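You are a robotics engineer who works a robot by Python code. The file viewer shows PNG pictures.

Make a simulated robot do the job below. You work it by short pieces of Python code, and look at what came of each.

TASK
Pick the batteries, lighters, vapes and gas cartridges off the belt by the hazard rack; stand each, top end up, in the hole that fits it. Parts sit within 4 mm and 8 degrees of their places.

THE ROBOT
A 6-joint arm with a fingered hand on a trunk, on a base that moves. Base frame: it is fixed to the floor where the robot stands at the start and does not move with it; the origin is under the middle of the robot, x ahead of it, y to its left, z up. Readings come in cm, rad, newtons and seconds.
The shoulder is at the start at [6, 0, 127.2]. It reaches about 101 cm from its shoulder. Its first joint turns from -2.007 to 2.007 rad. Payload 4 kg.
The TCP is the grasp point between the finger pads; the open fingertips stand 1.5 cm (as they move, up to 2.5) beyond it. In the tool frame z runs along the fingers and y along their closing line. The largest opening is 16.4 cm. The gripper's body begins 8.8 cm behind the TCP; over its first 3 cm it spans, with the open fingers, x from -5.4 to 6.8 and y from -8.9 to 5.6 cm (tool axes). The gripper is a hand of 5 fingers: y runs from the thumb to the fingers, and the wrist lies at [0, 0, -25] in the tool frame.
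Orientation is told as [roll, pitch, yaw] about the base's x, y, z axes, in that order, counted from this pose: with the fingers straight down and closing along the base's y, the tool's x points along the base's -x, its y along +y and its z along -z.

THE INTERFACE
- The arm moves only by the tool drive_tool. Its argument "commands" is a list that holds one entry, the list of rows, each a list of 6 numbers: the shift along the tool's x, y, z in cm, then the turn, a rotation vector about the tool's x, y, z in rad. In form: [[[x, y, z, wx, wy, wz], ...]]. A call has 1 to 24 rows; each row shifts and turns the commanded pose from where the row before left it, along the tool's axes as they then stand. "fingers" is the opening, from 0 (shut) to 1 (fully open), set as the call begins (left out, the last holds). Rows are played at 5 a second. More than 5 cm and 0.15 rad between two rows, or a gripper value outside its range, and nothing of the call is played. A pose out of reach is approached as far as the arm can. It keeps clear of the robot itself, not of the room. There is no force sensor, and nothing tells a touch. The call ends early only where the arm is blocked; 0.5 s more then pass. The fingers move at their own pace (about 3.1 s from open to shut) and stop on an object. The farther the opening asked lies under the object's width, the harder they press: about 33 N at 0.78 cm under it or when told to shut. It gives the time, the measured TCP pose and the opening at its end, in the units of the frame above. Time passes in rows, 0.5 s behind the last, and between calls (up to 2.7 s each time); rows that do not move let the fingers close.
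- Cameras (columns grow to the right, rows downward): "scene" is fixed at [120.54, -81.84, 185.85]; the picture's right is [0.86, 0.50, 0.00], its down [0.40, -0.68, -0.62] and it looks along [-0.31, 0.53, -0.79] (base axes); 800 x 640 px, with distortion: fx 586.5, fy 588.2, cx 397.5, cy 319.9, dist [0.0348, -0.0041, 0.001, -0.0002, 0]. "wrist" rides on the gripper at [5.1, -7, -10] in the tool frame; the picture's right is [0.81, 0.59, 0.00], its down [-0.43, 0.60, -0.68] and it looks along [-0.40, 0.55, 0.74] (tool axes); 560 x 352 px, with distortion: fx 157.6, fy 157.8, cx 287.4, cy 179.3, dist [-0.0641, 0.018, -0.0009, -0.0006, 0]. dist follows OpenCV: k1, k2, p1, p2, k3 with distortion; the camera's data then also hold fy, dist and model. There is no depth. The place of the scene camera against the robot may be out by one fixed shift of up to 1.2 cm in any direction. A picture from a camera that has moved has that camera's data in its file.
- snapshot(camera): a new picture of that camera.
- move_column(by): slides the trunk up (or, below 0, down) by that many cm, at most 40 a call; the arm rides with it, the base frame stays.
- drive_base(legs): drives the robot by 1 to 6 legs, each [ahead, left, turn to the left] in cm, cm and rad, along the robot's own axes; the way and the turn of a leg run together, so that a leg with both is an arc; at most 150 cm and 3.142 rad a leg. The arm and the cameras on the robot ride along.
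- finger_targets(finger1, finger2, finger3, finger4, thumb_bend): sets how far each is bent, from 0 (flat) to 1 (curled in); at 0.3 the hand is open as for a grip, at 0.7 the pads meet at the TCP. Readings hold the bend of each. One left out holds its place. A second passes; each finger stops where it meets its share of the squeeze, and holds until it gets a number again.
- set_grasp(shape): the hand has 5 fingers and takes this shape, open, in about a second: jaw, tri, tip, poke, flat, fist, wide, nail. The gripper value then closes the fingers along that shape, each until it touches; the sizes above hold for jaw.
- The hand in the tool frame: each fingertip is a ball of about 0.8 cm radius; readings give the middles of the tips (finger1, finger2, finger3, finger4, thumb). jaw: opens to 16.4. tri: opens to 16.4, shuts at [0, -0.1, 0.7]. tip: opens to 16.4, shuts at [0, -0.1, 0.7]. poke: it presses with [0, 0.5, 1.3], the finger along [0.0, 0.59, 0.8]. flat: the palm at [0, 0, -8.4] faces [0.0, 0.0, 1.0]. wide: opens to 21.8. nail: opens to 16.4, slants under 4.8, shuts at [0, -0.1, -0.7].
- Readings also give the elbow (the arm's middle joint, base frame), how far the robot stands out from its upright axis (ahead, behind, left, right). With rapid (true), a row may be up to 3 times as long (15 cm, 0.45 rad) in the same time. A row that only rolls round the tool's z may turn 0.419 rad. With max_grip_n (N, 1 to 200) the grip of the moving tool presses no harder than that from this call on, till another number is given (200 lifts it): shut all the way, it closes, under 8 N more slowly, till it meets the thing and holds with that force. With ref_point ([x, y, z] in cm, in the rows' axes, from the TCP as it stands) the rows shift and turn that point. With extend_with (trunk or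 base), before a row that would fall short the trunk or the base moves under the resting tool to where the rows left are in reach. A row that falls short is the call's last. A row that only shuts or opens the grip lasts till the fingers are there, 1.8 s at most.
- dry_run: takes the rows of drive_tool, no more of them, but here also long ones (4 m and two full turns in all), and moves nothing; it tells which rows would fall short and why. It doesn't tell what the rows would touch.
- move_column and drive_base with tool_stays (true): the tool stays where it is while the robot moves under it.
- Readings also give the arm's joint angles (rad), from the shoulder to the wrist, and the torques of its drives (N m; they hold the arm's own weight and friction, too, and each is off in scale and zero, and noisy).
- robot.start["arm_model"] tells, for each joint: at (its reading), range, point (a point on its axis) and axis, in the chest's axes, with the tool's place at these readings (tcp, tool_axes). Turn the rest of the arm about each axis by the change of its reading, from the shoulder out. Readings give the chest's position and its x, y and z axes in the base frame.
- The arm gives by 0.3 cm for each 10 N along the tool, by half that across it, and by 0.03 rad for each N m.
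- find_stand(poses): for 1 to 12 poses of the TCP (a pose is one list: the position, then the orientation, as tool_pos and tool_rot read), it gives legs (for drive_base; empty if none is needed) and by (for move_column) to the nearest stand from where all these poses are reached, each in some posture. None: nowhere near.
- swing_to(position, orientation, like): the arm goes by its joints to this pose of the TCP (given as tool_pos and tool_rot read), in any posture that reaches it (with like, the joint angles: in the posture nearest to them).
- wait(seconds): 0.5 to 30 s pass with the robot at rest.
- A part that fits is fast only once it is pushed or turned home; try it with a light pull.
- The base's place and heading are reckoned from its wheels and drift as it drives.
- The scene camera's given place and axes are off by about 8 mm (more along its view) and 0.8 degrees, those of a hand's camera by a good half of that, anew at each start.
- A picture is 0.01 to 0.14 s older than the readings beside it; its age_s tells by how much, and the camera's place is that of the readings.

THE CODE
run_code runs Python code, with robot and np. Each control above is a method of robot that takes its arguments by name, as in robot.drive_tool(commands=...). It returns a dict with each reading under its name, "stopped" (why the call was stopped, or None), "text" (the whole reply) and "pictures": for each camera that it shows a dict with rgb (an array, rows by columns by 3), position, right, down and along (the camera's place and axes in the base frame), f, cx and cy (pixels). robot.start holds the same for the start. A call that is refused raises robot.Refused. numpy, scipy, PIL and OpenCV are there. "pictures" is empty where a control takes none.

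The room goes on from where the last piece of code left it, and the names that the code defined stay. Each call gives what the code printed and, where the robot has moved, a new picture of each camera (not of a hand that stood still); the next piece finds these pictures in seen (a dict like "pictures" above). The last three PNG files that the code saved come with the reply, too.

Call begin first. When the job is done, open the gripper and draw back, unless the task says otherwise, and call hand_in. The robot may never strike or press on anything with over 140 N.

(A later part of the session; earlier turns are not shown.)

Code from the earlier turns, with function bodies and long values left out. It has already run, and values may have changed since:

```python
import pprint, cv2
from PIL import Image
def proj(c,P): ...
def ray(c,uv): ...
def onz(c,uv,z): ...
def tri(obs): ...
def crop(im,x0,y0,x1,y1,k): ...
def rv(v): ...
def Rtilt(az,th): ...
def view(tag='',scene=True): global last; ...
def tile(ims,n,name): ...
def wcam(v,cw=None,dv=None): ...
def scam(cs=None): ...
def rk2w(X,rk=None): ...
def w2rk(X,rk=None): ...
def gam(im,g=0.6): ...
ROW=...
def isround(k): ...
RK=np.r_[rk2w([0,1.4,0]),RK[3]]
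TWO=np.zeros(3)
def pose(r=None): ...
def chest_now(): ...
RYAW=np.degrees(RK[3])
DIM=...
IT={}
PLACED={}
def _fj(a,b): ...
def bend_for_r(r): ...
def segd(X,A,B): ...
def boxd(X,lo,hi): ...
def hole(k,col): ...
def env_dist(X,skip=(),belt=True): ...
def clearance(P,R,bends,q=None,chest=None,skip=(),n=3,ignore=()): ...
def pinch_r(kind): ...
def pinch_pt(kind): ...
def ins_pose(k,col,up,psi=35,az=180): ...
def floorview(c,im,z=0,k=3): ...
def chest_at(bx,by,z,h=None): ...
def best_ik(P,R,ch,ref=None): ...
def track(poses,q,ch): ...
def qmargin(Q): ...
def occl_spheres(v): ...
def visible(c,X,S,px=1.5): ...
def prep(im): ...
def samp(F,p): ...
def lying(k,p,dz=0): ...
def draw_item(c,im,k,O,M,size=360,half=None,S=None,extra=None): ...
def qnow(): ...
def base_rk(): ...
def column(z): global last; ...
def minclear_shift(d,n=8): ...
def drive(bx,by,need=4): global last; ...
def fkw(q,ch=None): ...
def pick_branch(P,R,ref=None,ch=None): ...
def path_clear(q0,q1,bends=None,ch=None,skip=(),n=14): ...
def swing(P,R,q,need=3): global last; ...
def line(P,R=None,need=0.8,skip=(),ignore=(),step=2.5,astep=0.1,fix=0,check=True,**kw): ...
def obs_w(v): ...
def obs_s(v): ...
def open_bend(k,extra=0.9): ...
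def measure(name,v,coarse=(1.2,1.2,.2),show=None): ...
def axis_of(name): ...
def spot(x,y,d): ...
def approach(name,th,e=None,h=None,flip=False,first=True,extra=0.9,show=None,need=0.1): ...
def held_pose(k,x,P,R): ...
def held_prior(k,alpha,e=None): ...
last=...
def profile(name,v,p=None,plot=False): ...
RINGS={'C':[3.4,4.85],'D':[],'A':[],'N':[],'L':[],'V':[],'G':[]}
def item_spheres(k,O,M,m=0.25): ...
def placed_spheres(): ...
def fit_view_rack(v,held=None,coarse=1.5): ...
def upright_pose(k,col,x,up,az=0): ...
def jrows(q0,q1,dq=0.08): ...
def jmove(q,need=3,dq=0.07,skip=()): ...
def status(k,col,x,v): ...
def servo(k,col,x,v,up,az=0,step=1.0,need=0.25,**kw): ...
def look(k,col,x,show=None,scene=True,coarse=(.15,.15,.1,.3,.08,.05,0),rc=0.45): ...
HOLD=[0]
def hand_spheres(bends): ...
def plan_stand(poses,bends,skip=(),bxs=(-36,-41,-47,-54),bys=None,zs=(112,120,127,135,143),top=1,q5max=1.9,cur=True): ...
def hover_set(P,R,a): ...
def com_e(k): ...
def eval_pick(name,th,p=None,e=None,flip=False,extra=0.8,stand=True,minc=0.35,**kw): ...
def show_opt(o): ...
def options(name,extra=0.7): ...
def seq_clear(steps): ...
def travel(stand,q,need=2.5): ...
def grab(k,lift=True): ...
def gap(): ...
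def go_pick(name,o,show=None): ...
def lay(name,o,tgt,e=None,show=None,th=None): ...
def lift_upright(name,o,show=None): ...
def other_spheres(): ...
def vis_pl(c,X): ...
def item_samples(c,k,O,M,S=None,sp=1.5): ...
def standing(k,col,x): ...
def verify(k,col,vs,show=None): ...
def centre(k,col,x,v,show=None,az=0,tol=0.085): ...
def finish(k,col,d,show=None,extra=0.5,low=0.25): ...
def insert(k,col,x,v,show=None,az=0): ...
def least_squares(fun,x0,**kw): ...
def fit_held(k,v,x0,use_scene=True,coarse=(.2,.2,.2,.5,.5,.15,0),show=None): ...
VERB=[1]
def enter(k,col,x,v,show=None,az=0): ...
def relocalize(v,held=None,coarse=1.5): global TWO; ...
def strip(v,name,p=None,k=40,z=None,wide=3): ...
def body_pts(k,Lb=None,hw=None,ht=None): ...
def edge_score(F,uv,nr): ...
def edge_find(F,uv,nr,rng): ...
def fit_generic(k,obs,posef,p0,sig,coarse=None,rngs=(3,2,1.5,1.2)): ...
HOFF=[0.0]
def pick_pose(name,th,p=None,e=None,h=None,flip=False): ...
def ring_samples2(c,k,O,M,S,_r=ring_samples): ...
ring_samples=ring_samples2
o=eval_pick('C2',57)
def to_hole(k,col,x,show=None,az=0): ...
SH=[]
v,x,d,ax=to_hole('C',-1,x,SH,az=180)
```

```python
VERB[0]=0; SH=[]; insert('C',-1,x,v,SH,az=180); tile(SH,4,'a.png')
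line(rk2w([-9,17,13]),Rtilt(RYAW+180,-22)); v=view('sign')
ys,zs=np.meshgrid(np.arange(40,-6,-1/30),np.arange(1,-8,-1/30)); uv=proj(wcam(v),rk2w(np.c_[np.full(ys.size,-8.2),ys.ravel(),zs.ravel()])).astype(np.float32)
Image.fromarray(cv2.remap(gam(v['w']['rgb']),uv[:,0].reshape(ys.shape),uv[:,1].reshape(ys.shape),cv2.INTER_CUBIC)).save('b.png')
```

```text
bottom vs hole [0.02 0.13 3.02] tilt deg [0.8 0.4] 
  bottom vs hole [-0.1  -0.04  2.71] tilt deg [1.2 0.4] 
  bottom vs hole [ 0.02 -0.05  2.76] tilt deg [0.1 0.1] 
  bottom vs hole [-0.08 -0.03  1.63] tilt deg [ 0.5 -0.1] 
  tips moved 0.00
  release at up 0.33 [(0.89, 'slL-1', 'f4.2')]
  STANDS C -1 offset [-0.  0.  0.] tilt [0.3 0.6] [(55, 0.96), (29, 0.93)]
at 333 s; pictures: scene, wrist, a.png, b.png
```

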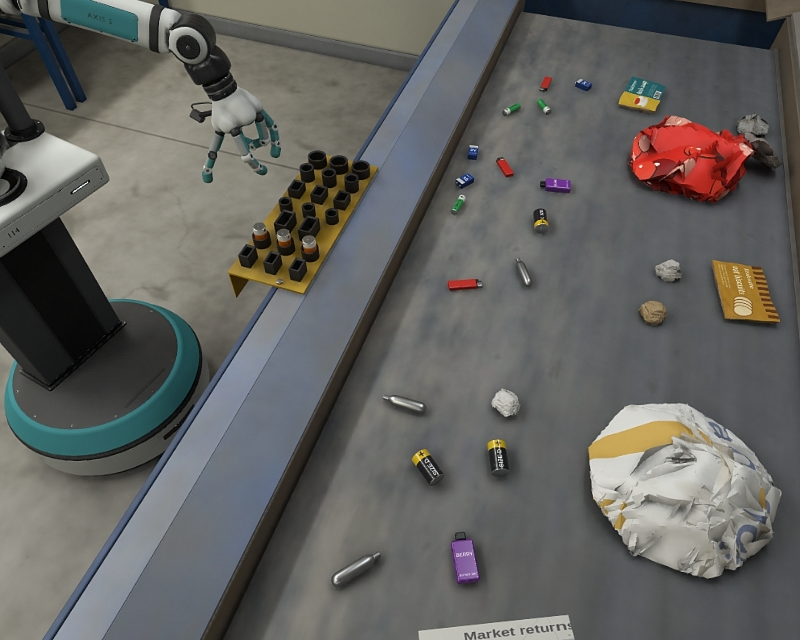

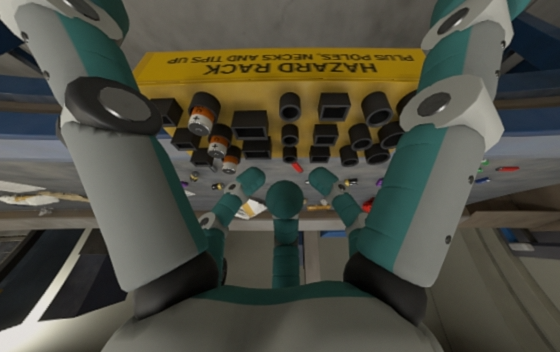

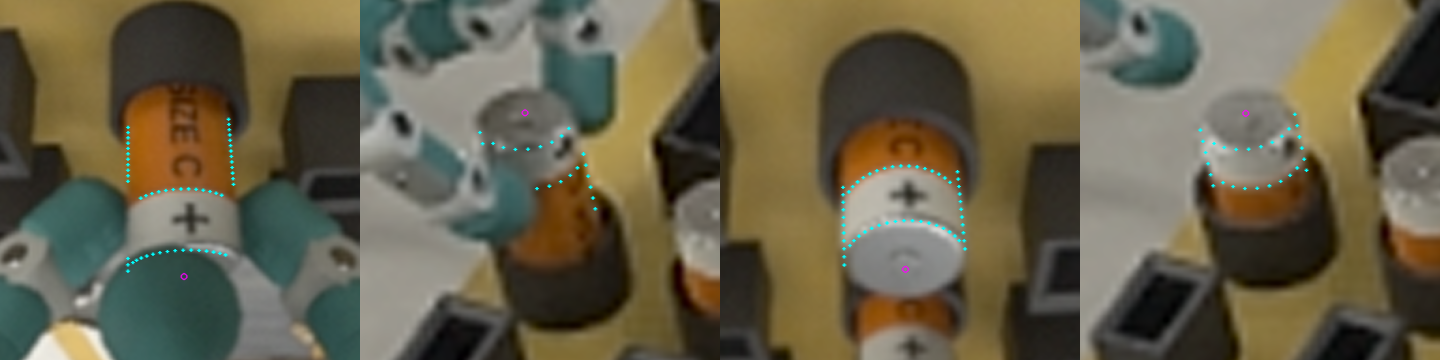

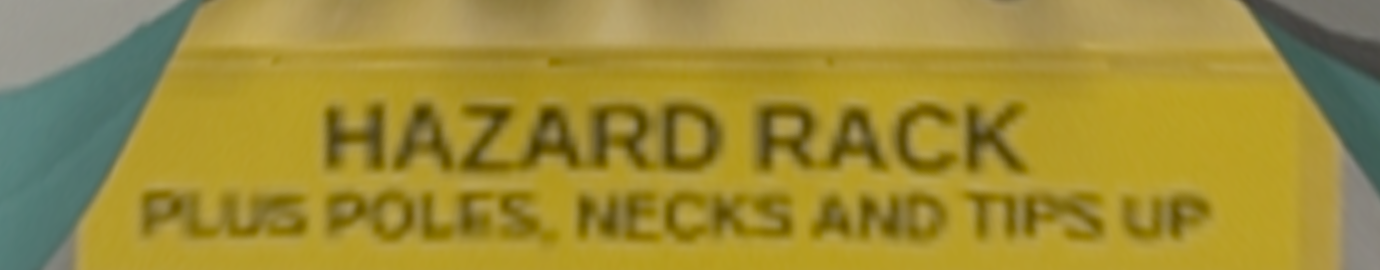

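```python
def options(name,extra=0.7,ths=(57,47,37)):
    print(name,'direct')
    for th in ths: show_opt(eval_pick(name,th,extra=extra))
    print(name,'middle')
    for flip in (False,True):
        for th in (0,15,30,45,55):
            o=eval_pick(name,th,e=com_e(name[0]),flip=flip,extra=extra)
            if o['st']: show_opt(o)
for n_ in ('D1','D2','D3','N1','N2','N3'): options(n_)
print(w2rk(onz(scam(),[(70,108),(85,100),(170,28)],0))[:,:2])
```

```text
D1 direct
  th 57 flip False at [ 49.  48. -75.] adj 1.04 (3.46, 'G1', 'palm') 
  th 47 flip False at [ 49.  48. -75.] adj 1.12 (5.04, 'G1', 'palm') 
  th 37 flip False at [ 49.  48. -75.] adj 1.21 (6.74, 'G1', 'palm') 
D1 middle
  th 45 flip True at [ 49.  48. -75.] adj 1.14 (5.14, 'V1', 'palm') ((-36.0, 64.5, 112.0), 'm', 0.17, 'q', [-0.2, 1.4, 0.0, 0.5, -0.8, 1.2, -2.1])
  th 55 flip True at [ 49.  48. -75.] adj 1.05 (3.36, 'V1', 'palm') ((-36.0, 67.4, 112.0), 'm', 0.21, 'q', [-0.2, 1.5, 0.0, 0.5, -1.1, 1.1, -2.0])
D2 direct
  th 57 flip False at [ 42. -25. 143.] adj 1.04 (2.39, 'G2', 'palm') ((-36.0, 0.1, 135.0), 'm', 0.52, 'q', [0.0, 1.5, 0.0, 1.3, 0.6, -0.6, 2.2])
  th 47 flip False at [ 42. -25. 143.] adj 1.12 (3.65, 'G2', 'f4.0') ((-47.0, -25.6, 112.0), 'm', 0.52, 'q', [-0.4, 1.1, 0.0, 1.1, -1.1, 0.6, -2.1])
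  th 37 flip False at [ 42. -25. 143.] adj 1.21 (4.42, 'G2', 'f4.1') ((-47.0, -15.6, 120.0), 'm', 0.41, 'q', [-0.2, 1.3, 0.0, 0.9, -0.8, 0.5, -2.5])
D2 middle
  th 15 flip False at [ 42. -25. 143.] adj 1.38 (3.46, 'D3', 'tip5') ((-36.0, -46.8, 120.0), 'm', 0.37, 'q', [-0.6, 1.3, 0.0, 0.8, -0.3, 0.9, -2.6])
  th 30 flip False at [ 42. -25. 143.] adj 1.27 (5.17, 'D3', 'tip5') ((-41.0, -30.1, 120.0), 'm', 0.48, 'q', [-0.4, 1.2, 0.0, 1.0, -0.7, 0.6, -2.5])
  th 45 flip False at [ 42. -25. 143.] adj 1.14 (4.9, 'G2', 'f4.0') ((-47.0, -14.8, 112.0), 'm', 0.41, 'q', [-0.2, 1.1, 0.0, 1.0, -1.0, 0.5, -2.3])
  th 55 flip False at [ 42. -25. 143.] adj 1.05 (3.19, 'G2', 'palm') ((-36.0, -1.0, 135.0), 'm', 0.46, 'q', [0.0, 1.5, 0.0, 1.2, 0.7, -0.6, 2.2])
  th 0 flip True at [ 42. -25. 143.] adj 0.54 (0.54, 'G2', 'tip1') ((-36.0, -24.9, 127.0), 'm', 0.26, 'q', [-0.2, 1.4, 0.0, 0.7, 0.0, 1.0, 0.0])
D3 direct
  th 57 flip False at [ 54. -19. 111.] adj -2.32 (-1.62, 'junk0', 'palm') 
  th 47 flip False at [ 54. -19. 111.] adj -0.81 (-0.11, 'junk0', 'palm') 
  th 37 flip False at [ 54. -19. 111.] adj 0.52 (1.22, 'junk0', 'f3.0') 
D3 middle
N1 direct
  th 57 flip False at [ 50. 118. 161.] adj 0.28 (2.02, 'L1', 'palm') 
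  th 47 flip False at [ 50. 118. 161.] adj 0.36 (3.04, 'L1', 'f3.0') ((-36.0, 85.8, 112.0), 'm', 0.41, 'q', [-0.8, 1.3, 0.0, 0.7, -1.0, 0.8, -2.3])
  th 37 flip False at [ 50. 118. 161.] adj 0.45 (3.94, 'L1', 'f2.1') ((-36.0, 97.7, 120.0), 'm', 0.45, 'q', [-0.6, 1.3, 0.0, 0.9, -0.8, 0.6, -2.4])
N1 middle
  th 30 flip False at [ 50. 118. 161.] adj 0.5 (2.32, 'junk6', 'tip5') ((-36.0, 96.4, 120.0), 'm', 0.21, 'q', [-0.6, 1.4, 0.0, 0.6, -0.5, 0.8, -2.8])
  th 45 flip False at [ 50. 118. 161.] adj 0.38 (3.71, 'L1', 'f3.0') ((-36.0, 98.1, 112.0), 'm', 0.44, 'q', [-0.6, 1.1, 0.0, 1.1, -1.1, 0.6, -2.2])
N2 direct
  th 57 flip False at [ 25.  71. 100.] adj -2.53 (-1.83, 'rail', 'f2.1') 
  th 47 flip False at [ 25.  71. 100.] adj -2.47 (-1.77, 'rail', 'f2.1') 
  th 37 flip False at [ 25.  71. 100.] adj -2.4 (-1.7, 'rail', 'f2.1') 
N2 middle
N3 direct
  th 57 flip False at [  26.   57. -124.] adj -4.53 (-3.83, 'rail', 'palm') 
  th 47 flip False at [  26.   57. -124.] adj -3.26 (-2.56, 'rail', 'palm') 
  th 37 flip False at [  26.   57. -124.] adj -2.54 (-1.84, 'rail', 'f4.0') 
N3 middle
[[-212.855  147.618]
 [-210.36   157.058]
 [-212.527  245.682]]
at 333 s; pictures: none, as the robot has not moved
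```

```python
def force(n):
    global last
    last=robot.drive_tool(commands=[[[0.]*6]],max_grip_n=n)
force(20); VERB[0]=1; SH=[]
o=eval_pick('D2',37); go_pick('D2',o,SH)
grab('D'); x=lift_upright('D2',o,SH); tile(SH,4,'a.png'); print(gap())
```

```text
travel zbqz (9.49, 'slV-0.5', 'tip4') t 346.2 base [-46.4 -15.2 119.5]
  meas D2 d [-0.2  -0.07 -0.02] sd [0.02 0.02 0.01] [(112, 0.99)]
  meas D2 d [ 0.21  0.23 -0.02] sd [0.02 0.02 0.01] [(125, 0.9)]
  meas D2 d [-0.1  -0.12  0.03] sd [0.02 0.02 0.01] [(130, 0.83)]
  off (along,across,z) [-0.08 -0.19  0.11] yaw 0.030 q [-0.2   1.26  0.    0.94 -0.81  0.56 -2.46]
  pinch gap 4.46 (item 3.30) [-0.58  2.37  1.14 -0.46 -2.09  1.05]
  travel zqz (11.62, 'belt', 'load') t 376.2 base [-46.2 -15.1 134.9]
  held [-0.71  0.15  0.86  4.7 ] ang [ 8.6 -1.4  0. ] [(87, 0.85)]
4.403223403151868
at 376 s; pictures: scene, wrist, a.png
```

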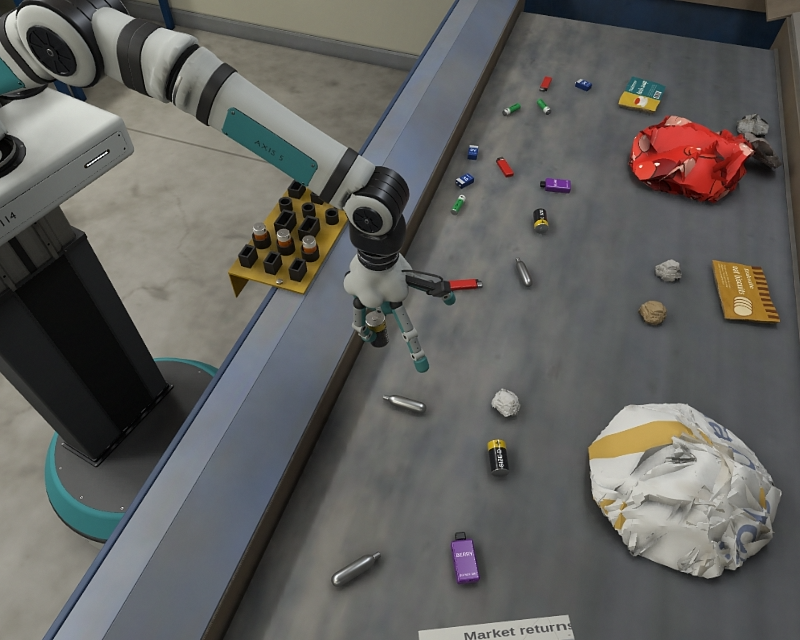

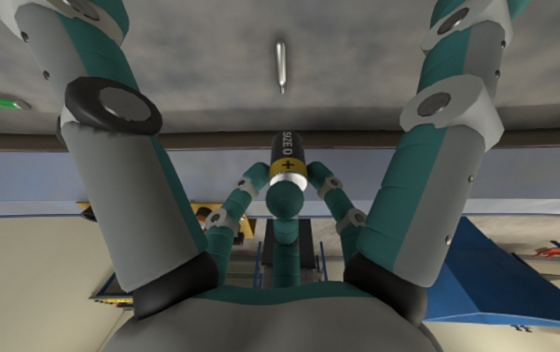

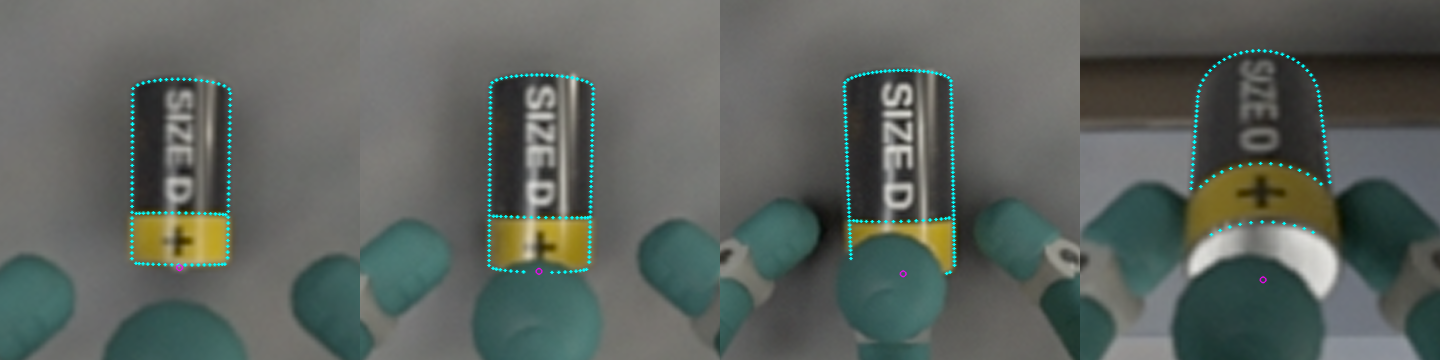

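```python
SH=[]; v,x,d,ax=to_hole('D',-1,x,SH); v,x,d=centre('D',-1,x,v,SH); tile(SH,4,'a.png')
```

```text
stand (-54.0, 39.9, 135.0) 0.51 [(1.55, 'slG1', 'tip1'), (1.78, 'slG-1', 'tip2')]
  travel zbqz (8.25, 'slD1', 'load') t 383.5 base [-54.3  40.5 134.9]
  held [-0.69  0.14  0.85  4.68] ang [ 9.1 -2.3  0. ] [(87, 0.95), (39, 0.87)]
  bottom vs hole [-0.25  0.17  5.84] tilt deg [-0.6 -0.7] 
  held [-0.72  0.12  0.86  4.7 ] ang [ 8.9 -2.1  0. ] [(88, 0.91), (39, 0.85)]
  bottom vs hole [ 0.08 -0.04  3.09] tilt deg [0.2 0.3] 
  held [-0.67  0.11  0.85  4.67] ang [ 8.5 -1.5  0. ] [(88, 0.9), (39, 0.95)]
  bottom vs hole [-0.12  0.04  2.92] tilt deg [0.8 0.4] 
  held [-0.68  0.11  0.84  4.66] ang [ 8.4 -1.9  0. ] [(88, 0.91), (39, 0.97)]
  bottom vs hole [-0.08 -0.02  2.85] tilt deg [-0.1 -0.2]
at 387 s; pictures: scene, wrist, a.png
```

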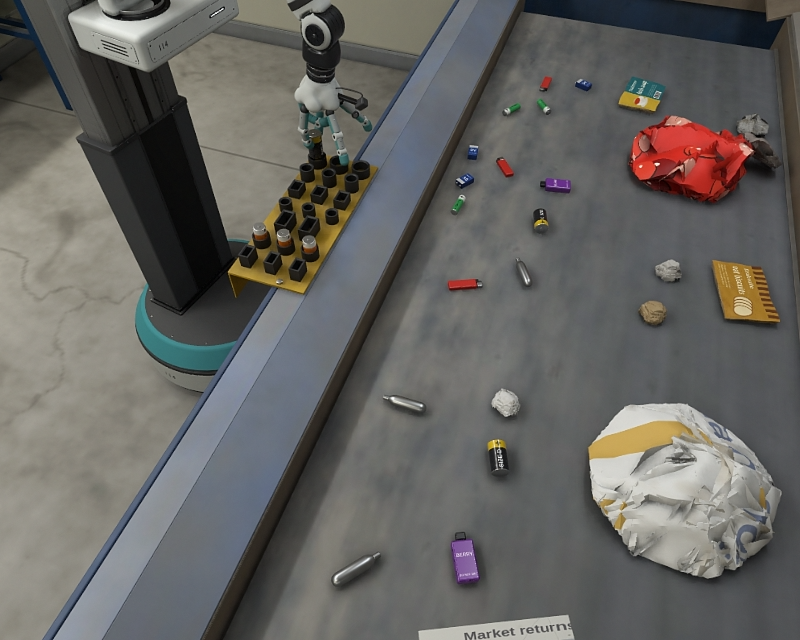

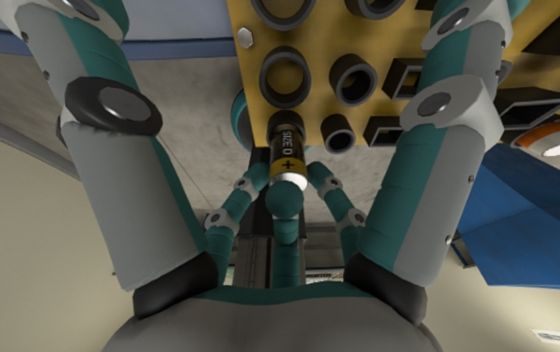

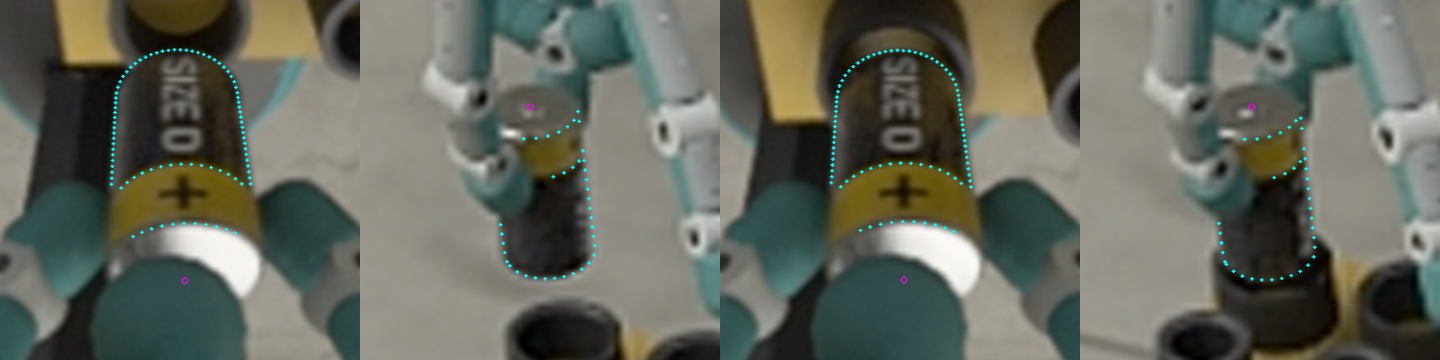

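```python
VERB[0]=0; SH=[]; v,x,d=enter('D',-1,x,v,SH); finish('D',-1,d,SH); tile(SH,4,'a.png')
P=rk2w([-14,56,10]); R=Rtilt(RYAW+180,0); q_=pick_branch(P,R,np.array([0,.4,0,2.2,0,.5,-.8])); print(q_); travel(tuple(base_rk()),q_)
line(rk2w([-14,56,-6]),R); v=view('side')
Image.fromarray(crop(gam(v['w']['rgb']),0,0,560,300,3)).save('b.png')
```

```text
bottom vs hole [0.02 0.05 1.44] tilt deg [-0.7 -0.6] 
  tips moved 0.00
  release at up 0.34 [(1.79, 'slG1', 'tip1')]
  STANDS D -1 offset [0.01 0.01 0.05] tilt [-1.2  0.1] [(47, 0.89), (34, 0.91)]
[-0.597  0.383  0.     2.302  0.001  0.457 -0.193]
  travel zqz (7.71, 'itD-1', 'tip2') t 402.2 base [-54.4  41.  135. ]
at 405 s; pictures: scene, wrist, a.png, b.png
```

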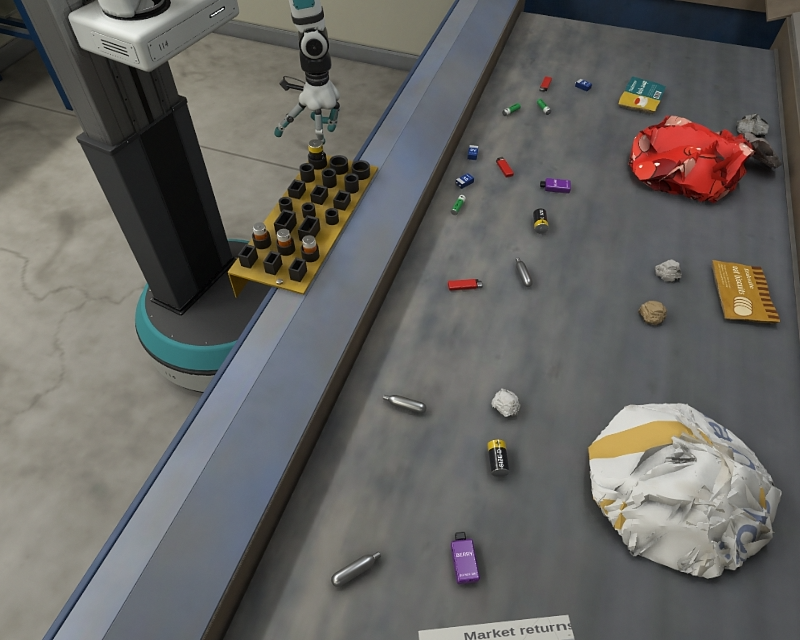

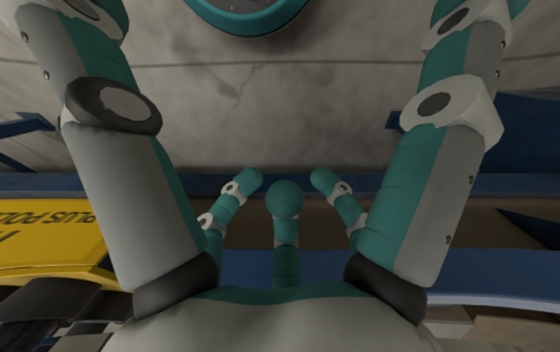

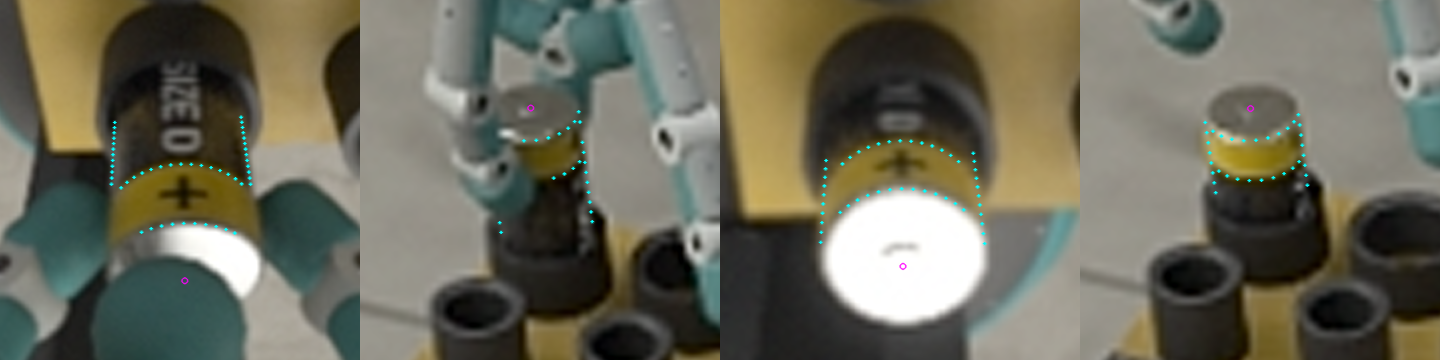

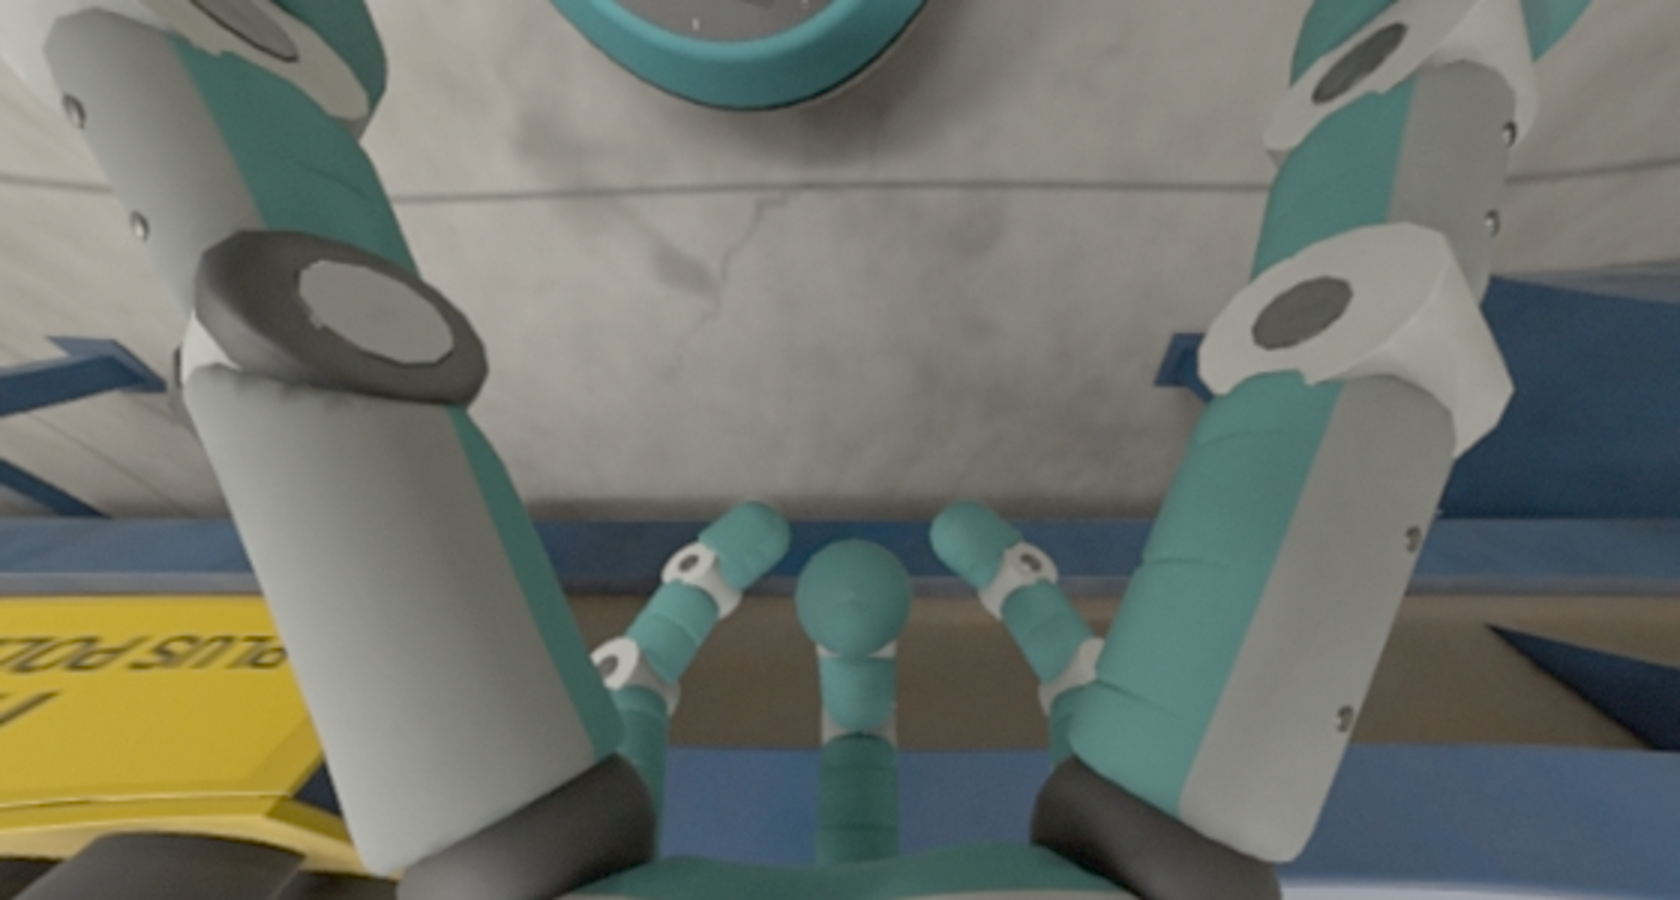

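```python
print(w2rk(onz(wcam(v),[(16,112),(38,113),(55,130),(391,111),(385,128),(497,93)],0))[:,:2])
c=wcam(v); 
for uv in [(287,173),(287,197),(287,249)]:
    o_=w2rk(c['position']); dd=ray(c,uv)[0]@rv([0,0,RK[3]]); print([ (xx,round(float(o_[2]+RK[2]+(xx-o_[0])/dd[0]*dd[2]),1)) for xx in(1.5,12,20)])
line(rk2w([-14,56,14]),check=True)
BXS=(-29,-33,-36,-41,-47)
plan_stand.__defaults__=((),BXS,None,(112,120,127,135,143),1,1.9,True)
for n_ in ('D3','D1'): options(n_,ths=(40,35,28,20))
```

```text
[[  10.99  -120.103]
 [  10.938 -108.446]
 [  22.062 -111.126]
 [  11.469  119.871]
 [  22.777  120.413]
 [   1.226  178.18 ]]
[(1.5, 72.1), (12, 59.7), (20, 50.2)]
[(1.5, 79.5), (12, 70.4), (20, 63.4)]
[(1.5, 90.1), (12, 85.6), (20, 82.1)]
D3 direct
  th 40 flip False at [ 54. -19. 111.] adj 0.13 (0.83, 'junk0', 'f3.0') 
  th 35 flip False at [ 54. -19. 111.] adj 0.75 (1.45, 'junk0', 'f3.0') ((-29.0, 7.1, 120.0), 'm', 0.41, 'q', [-0.0, 1.4, 0.0, 0.7, -0.7, 0.9, -2.3])
  th 28 flip False at [ 54. -19. 111.] adj 1.28 (2.26, 'junk0', 'f3.0') ((-29.0, -7.5, 120.0), 'm', 0.36, 'q', [-0.2, 1.4, 0.0, 0.7, -0.6, 1.0, -2.2])
  th 20 flip False at [ 54. -19. 111.] adj 1.35 (3.12, 'junk0', 'f3.0') ((-29.0, -10.6, 120.0), 'm', 0.28, 'q', [-0.2, 1.4, 0.0, 0.6, -0.4, 1.0, -2.4])
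D3 middle
  th 15 flip False at [ 54. -19. 111.] adj 1.38 (4.71, 'junk0', 'f3.0') ((-29.0, -13.9, 120.0), 'm', 0.13, 'q', [-0.2, 1.5, 0.0, 0.4, -0.3, 1.2, -2.4])
  th 30 flip False at [ 54. -19. 111.] adj 1.27 (2.88, 'junk0', 'f3.0') ((-29.0, -8.0, 120.0), 'm', 0.36, 'q', [-0.2, 1.4, 0.0, 0.7, -0.6, 1.0, -2.2])
D1 direct
  th 40 flip False at [ 49.  48. -75.] adj 1.18 (6.22, 'G1', 'palm') 
  th 35 flip False at [ 49.  48. -75.] adj 1.22 (7.08, 'G1', 'palm') 
  th 28 flip False at [ 49.  48. -75.] adj 1.28 (8.29, 'G1', 'palm') 
  th 20 flip False at [ 49.  48. -75.] adj 1.35 (7.0, 'V1', 'tip1') 
D1 middle
  th 0 flip False at [ 49.  48. -75.] adj 1.48 (2.85, 'V1', 'tip1') ((-29.0, 48.3, 127.0), 'm', 0.28, 'q', [-0.2, 1.4, 0.0, 0.7, 0.0, 1.0, 0.7])
  th 0 flip True at [ 49.  48. -75.] adj 1.48 (2.61, 'G1', 'tip1') ((-29.0, 46.7, 127.0), 'm', 0.3, 'q', [-0.2, 1.5, 0.0, 0.6, 0.0, 1.1, -2.4])
  th 15 flip True at [ 49.  48. -75.] adj 1.38 (4.78, 'G1', 'tip1') ((-29.0, 53.2, 127.0), 'm', 0.41, 'q', [-0.2, 1.4, 0.0, 0.8, -0.3, 0.9, -2.3])
  th 30 flip True at [ 49.  48. -75.] adj 1.27 (7.47, 'G1', 'tip1') ((-29.0, 59.3, 127.0), 'm', 0.47, 'q', [-0.2, 1.4, 0.0, 0.9, -0.7, 0.9, -2.0])
  th 45 flip True at [ 49.  48. -75.] adj 1.14 (5.14, 'V1', 'palm') ((-29.0, 64.5, 120.0), 'm', 0.4, 'q', [-0.2, 1.3, 0.0, 1.0, -1.0, 0.9, -1.8])
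  th 55 flip True at [ 49.  48. -75.] adj 1.05 (3.36, 'V1', 'palm') ((-29.0, 79.4, 112.0), 'm', 0.45, 'q', [0.0, 1.2, 0.0, 1.1, -1.3, 0.9, -1.8])
at 407 s; pictures: scene, wrist
```

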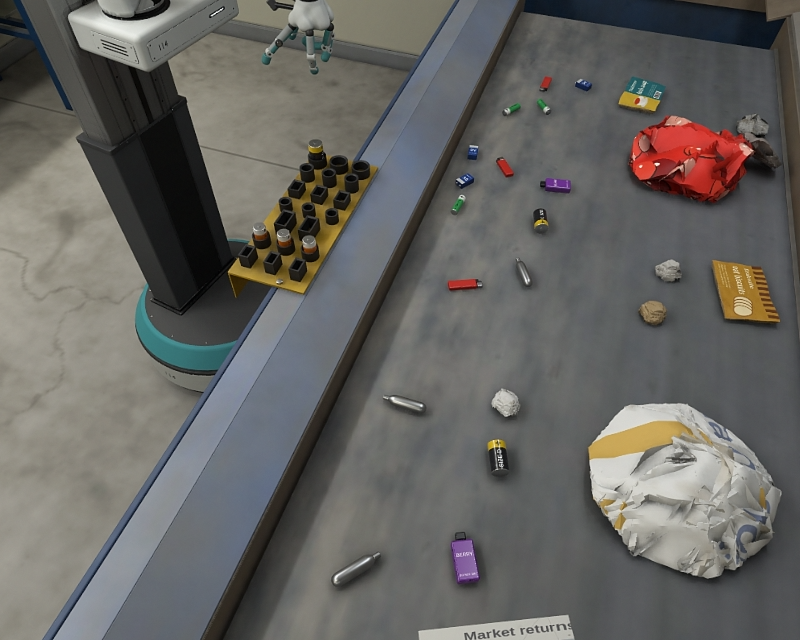

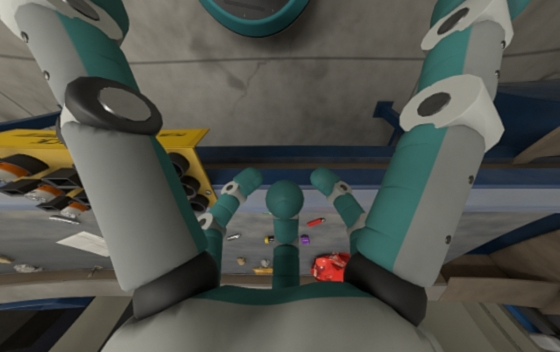

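```python
def shifted(ch): c=dict(scam()); c['position']=c['position']-ch[:3]; return c
chs=[np.array([0.16,-0.09,127.2]),chest_at(-75.2,0.8,108.2),chest_at(-46.2,-15.1,134.9),chest_at(-54.4,41,135),chest_at(-35.9,11,134.9)]
print('front-left bottom',tri([(shifted(chs[0]),(237,65)),(shifted(chs[1]),(108,183)),(shifted(chs[2]),(133,154)),(shifted(chs[4]),(249,91))]))
print('front-right bottom',tri([(shifted(chs[0]),(145,129)),(shifted(chs[3]),(144,72)),(shifted(chs[4]),(138,171))]))
```

```text
front-left bottom (array([ 17.561,  19.177, -16.841]), [array([0.7, 1.4]), array([-1.4, -0.7]), array([-0.1, -1.4]), array([0.7, 0.7])])
front-right bottom (array([ 14.353,  -9.911, -19.067]), [array([-1.9,  1. ]), array([ 1.4, -0.4]), array([ 0.7, -0.7])])
at 407 s; pictures: none, as the robot has not moved
```

```python
CB=np.array([[17.8,y,z] for y in np.linspace(-19.5,19.5,14) for z in(-19.5,-14,-8)]+[[x,y,-19.5] for x in(14,10) for y in np.linspace(-19.5,19.5,14)])
def chest_clear(ch):
    X=CB@rv([0,0,ch[3]]).T+ch[:3]; return min((round(float(d.min()),2),k,'chest') for k,d in env_dist(X,skip=list(IT),belt=False).items())
_cl=clearance
def clearance(P,R,bends,q=None,chest=None,skip=(),n=3,ignore=()):
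    o=_cl(P,R,bends,q,chest,skip,n,ignore)
    if q is not None and chest is not None and w2rk(chest[:3])[0]>-36:
        c=chest_clear(chest); o=sorted(o+[(c[0],c[1],'upper')])[:n]
    return o
line(pose()[0]+[0,0,6]); last=robot.drive_base(legs=[[0.,0.,float(RK[3]-chest_now()[3])]]); print(last['stopped'],base_rk(),chest_now()[3]-RK[3],w2rk(pose()[0]))
force(22); VERB[0]=1; SH=[]
o=eval_pick('D3',30); show_opt(o); print(chest_clear(chest_at(*o['st']['stand']))); go_pick('D3',o,SH); tile(SH,3,'a.png')
```

```text
None [-54.484  40.843 134.98 ] -0.004643575505151765 [-16.871  61.795  19.794]
  th 30 flip False at [ 54. -19. 111.] adj 1.25 (2.02, 'junk0', 'f3.0') ((-29.0, -6.7, 120.0), 'm', 0.38, 'q', [-0.0, 1.3, 0.0, 0.8, -0.6, 0.9, -2.2])
(4.05, 'slC-1', 'chest')
  travel zbqz (4.05, 'slC-1', 'upper') t 422.1 base [-27.9  -5.9 120.2]
  meas D3 d [-0.63  0.02 -0.  ] sd [0.03 0.02 0.01] [(117, 0.83)]
  meas D3 d [-0.02  0.12 -0.02] sd [0.02 0.02 0.01] [(130, 0.87)]
  meas D3 d [-0.04 -0.03  0.03] sd [0.02 0.02 0.01] [(133, 0.83)]
  off (along,across,z) [ 0.02  0.07 -0.03] yaw 0.029 q [ 0.01  1.27  0.    0.89 -0.64  0.9  -2.15]
at 428 s; pictures: scene, wrist, a.png
```

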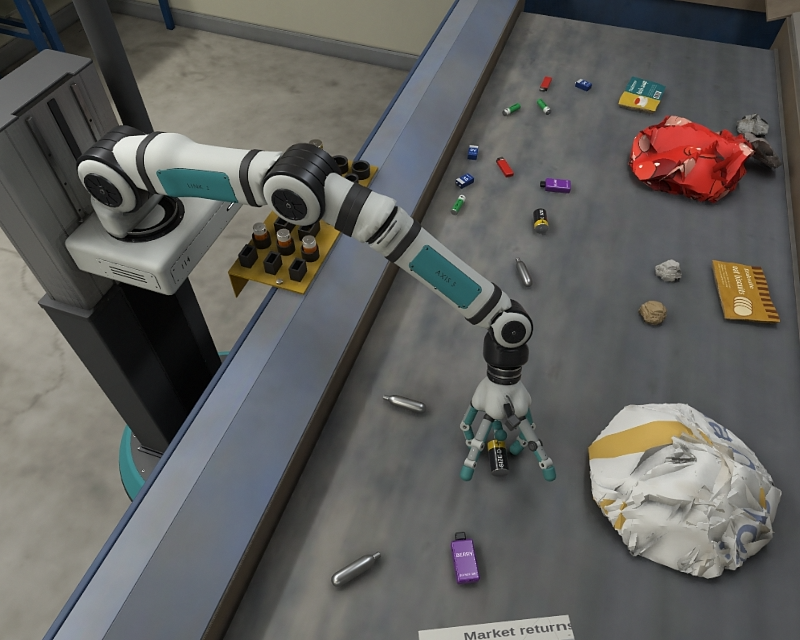

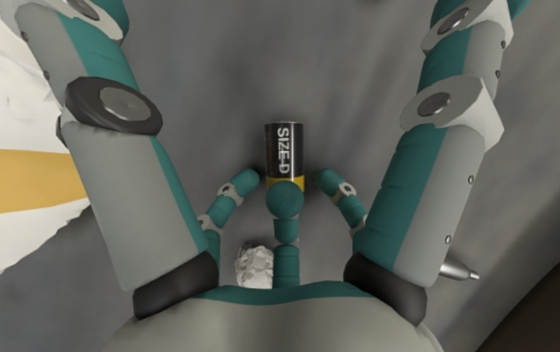

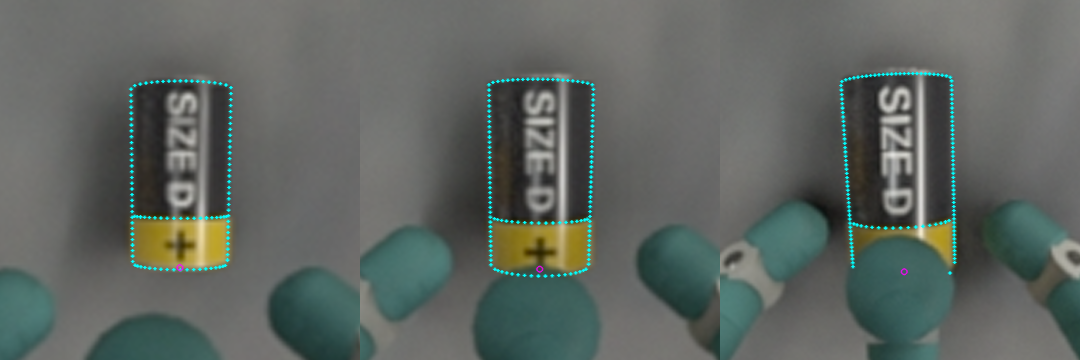

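```python
SH=[]; grab('D'); x=lift_upright('D3',o,SH); v,x,d,ax=to_hole('D',0,x,SH); tile(SH,3,'a.png'); print(TWO)
```

```text
pinch gap 4.33 (item 3.30) [-0.57  2.02  0.93 -0.68 -2.31  1.09]
  travel zqz (3.31, 'slC-1', 'upper') t 450.2 base [-28.   -5.9 134.8]
  held [-0.63 -0.18  0.77  4.78] ang [10.9  1.5 -0. ] [(92, 0.89)]
  stand (-48.0, 29.9, 135.0) 0.44 [(1.66, 'slG0', 'f2.2'), (1.95, 'slD0', 'tip2')]
  travel zbqz (4.26, 'slG1', 'load') t 455.0 base [-47.3  29.5 134.8]
  held [-0.66 -0.16  0.78  4.8 ] ang [12.   1.6 -0. ] [(92, 0.93), (40, 0.95)]
  bottom vs hole [0.39 0.05 6.46] tilt deg [-0.8  0.1] 
[ 0.122  0.575 -0.01 ]
at 456 s; pictures: scene, wrist, a.png
```

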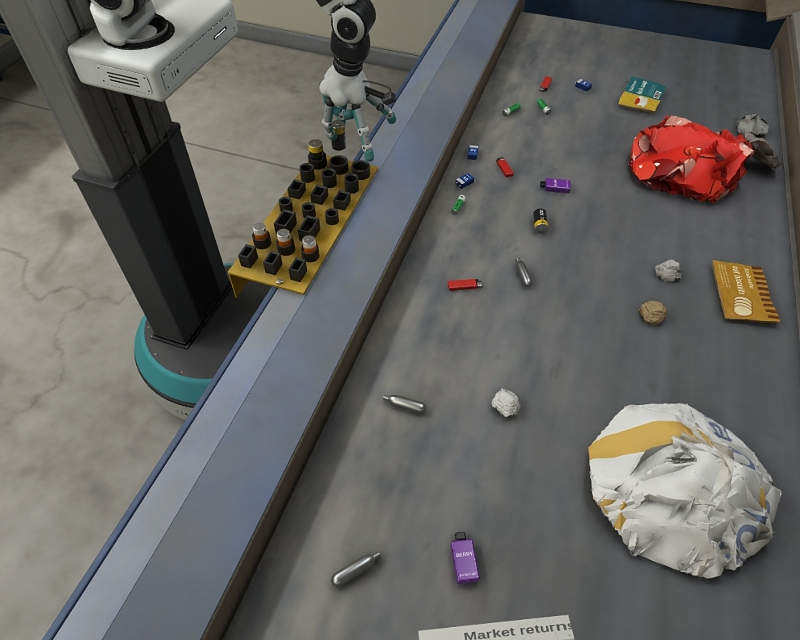

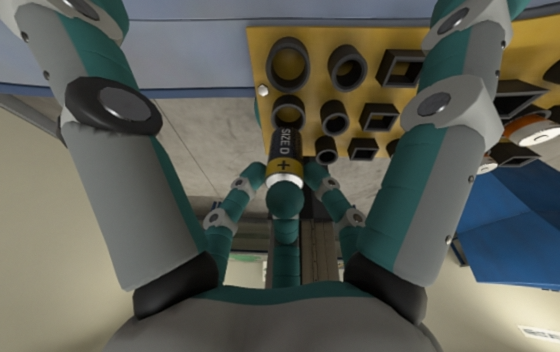

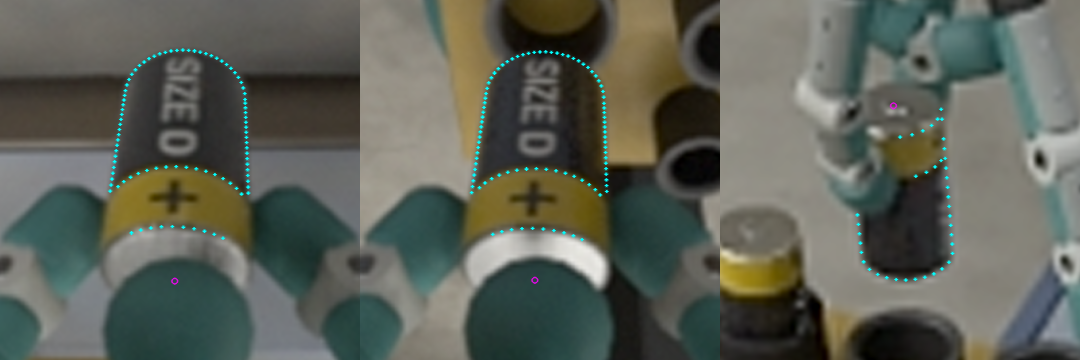

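```python
VERB[0]=0; SH=[]; insert('D',0,x,v,SH)
BXS=(-30,-33,-36,-41,-47); plan_stand.__defaults__=((),BXS,None,(112,120,127,135,143),1,1.9,True)
tg=spot(39,42,-100); show_opt(eval_pick('D1',30,p=tg,e=com_e('D'),flip=True)); show_opt(eval_pick('D1',32,p=tg))
o=eval_pick('D1',30,e=com_e('D'),flip=True); show_opt(o); go_pick('D1',o,SH); tile(SH,4,'a.png')
```

```text
bottom vs hole [ 0.12 -0.12  3.06] tilt deg [-1.2 -0.1] 
  bottom vs hole [0.15 0.05 2.76] tilt deg [-0.6  0.3] 
  bottom vs hole [-0.15 -0.01  2.8 ] tilt deg [ 0.3 -0. ] 
  bottom vs hole [-0.05 -0.02  2.8 ] tilt deg [0.3 0. ] 
  bottom vs hole [-0.01 -0.    1.63] tilt deg [-0.2 -0.2] 
  tips moved 0.00
  release at up 0.33 [(1.61, 'slG0', 'tip2')]
  STANDS D 0 offset [ 0.02  0.01 -0.14] tilt [-2.5 -0.4] [(52, 0.88), (33, 0.97)]
  th 30 flip True at [  39.   42. -100.] adj 1.25 (5.51, 'A3', 'f2.1') ((-30.0, 54.0, 135.0), 'm', 0.41, 'q', [-0.0, 1.5, 0.0, 1.0, -0.7, 0.9, -1.6])
  th 32 flip False at [  39.   42. -100.] adj 1.24 (4.31, 'G1', 'f2.1') ((-36.0, 27.8, 120.0), 'm', 0.41, 'q', [-0.0, 1.2, 0.0, 1.1, 0.7, 0.9, 0.6])
  th 30 flip True at [ 49.  48. -75.] adj 1.25 (7.47, 'G1', 'tip1') ((-30.0, 59.3, 127.0), 'm', 0.45, 'q', [-0.0, 1.4, 0.0, 0.8, -0.7, 0.9, -2.0])
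  travel zbqz (8.25, 'itD-1', 'upper') t 485.4 base [-30.2  59.8 126.9]
  meas D1 d [-0.05  0.17 -0.  ] sd [0.02 0.02 0.01] [(115, 0.98)]
  meas D1 d [ 0.09 -0.03 -0.01] sd [0.02 0.02 0.01] [(102, 0.85)]
  meas D1 d [-0.07 -0.06  0.02] sd [0.03 0.02 0.01] [(102, 0.76)]
  off (along,across,z) [ 0.02 -0.01 -0.17] yaw 0.015 q [-0.    1.44  0.    0.75 -0.65  0.92 -2.05]
at 491 s; pictures: scene, wrist, a.png
```

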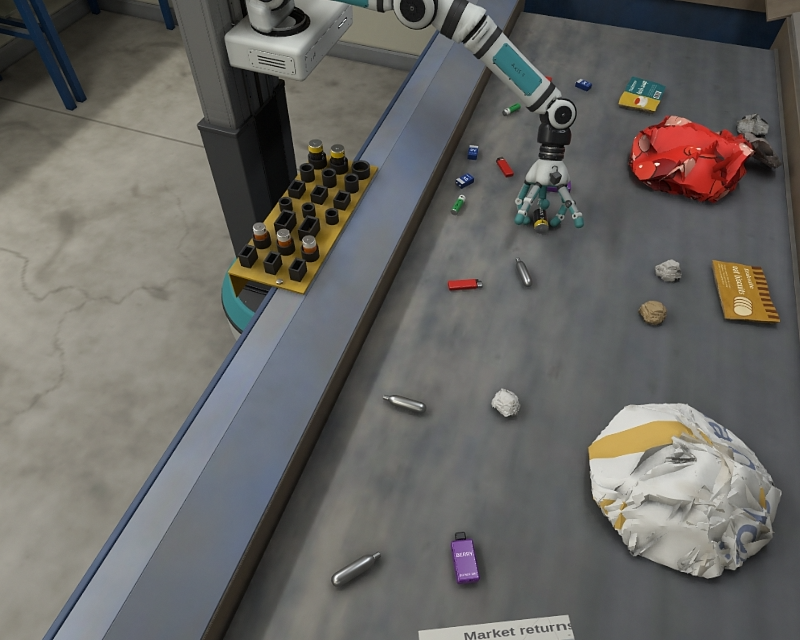

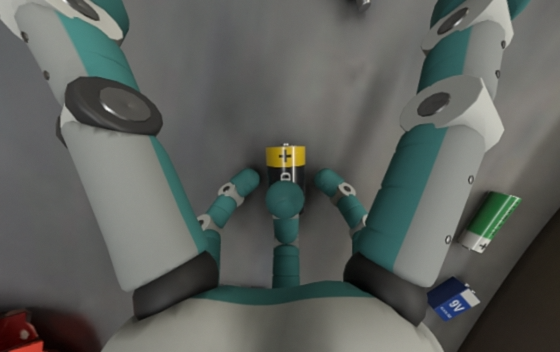

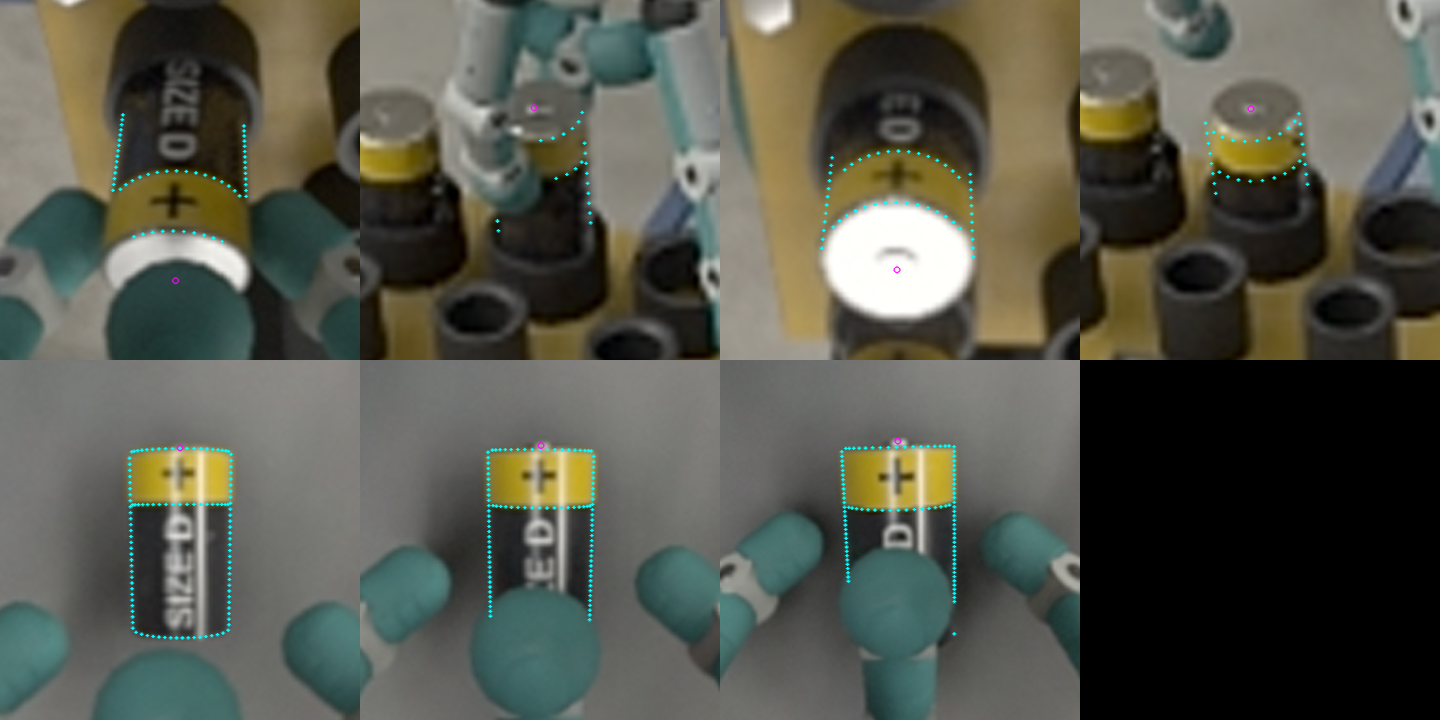

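```python
SH=[]; grab('D'); lay('D1',o,tg,show=SH)
o=eval_pick('D1',32); show_opt(o); go_pick('D1',o,SH); VERB[0]=1
grab('D'); x=lift_upright('D1',o,SH); v,x,d,ax=to_hole('D',1,x,SH); tile(SH,4,'a.png')
```

```text
pinch gap 4.37 (item 3.30) [-0.66  2.16  0.97 -0.64 -2.21  1.04]
  th 30 flip True at [  39.   42. -100.] adj 1.25 (5.51, 'A3', 'f2.1') ((-30.1, 59.8, 135.0), 'm', 0.44, 'q', [0.1, 1.5, 0.0, 0.9, -0.7, 0.9, -1.6])
  travel zqz (8.54, 'itD-1', 'upper') t 498.7 base [-30.3  59.8 134.9]
  meas D1 d [ 0.04  0.02 -0.  ] sd [0.03 0.02 0.01] [(115, 0.98)]
  th 32 flip False at [  39.   42. -100.] adj 1.24 (4.3, 'G1', 'f2.1') ((-36.0, 39.9, 135.0), 'm', 0.42, 'q', [0.2, 1.6, 0.0, 0.7, 0.7, 1.0, 0.5])
  travel zqbqz (5.31, 'D1', 'tip2') t 517.9 base [-35.7  39.  134.9]
  meas D1 d [-0.2   0.01  0.  ] sd [0.02 0.02 0.01] [(115, 0.99)]
  meas D1 d [0.22 0.13 0.02] sd [0.02 0.02 0.01] [(129, 0.88)]
  meas D1 d [-0.02 -0.1  -0.02] sd [0.01 0.02 0.01] [(132, 0.96)]
  off (along,across,z) [-0.07  0.04  0.03] yaw -0.018 q [0.16 1.55 0.   0.78 0.71 0.96 0.47]
  pinch gap 4.33 (item 3.30) [-0.5   2.15  0.99 -0.66 -2.19  1.13]
  travel zqz (11.48, 'belt', 'load') t 534.7 base [-35.8  39.1 134.9]
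  held [-0.73 -0.07  0.88  4.55] ang [21.5  0.8 -0. ] [(100, 0.93)]
  stand (-35.8, 39.1, 135.0) 0.36 [(1.55, 'slG1', 'f2.2'), (1.88, 'slD1', 'tip2')]
  travel zqz (6.25, 'itD0', 'load') t 536.8 base [-35.9  39.2 134.9]
  held [-0.76 -0.05  0.9   4.63] ang [25.3  0.5 -0. ] [(107, 0.94), (40, 0.9)]
  bottom vs hole [ 0.04 -0.31  6.64] tilt deg [-3.5 -0.1]
at 538 s; pictures: scene, wrist, a.png
```

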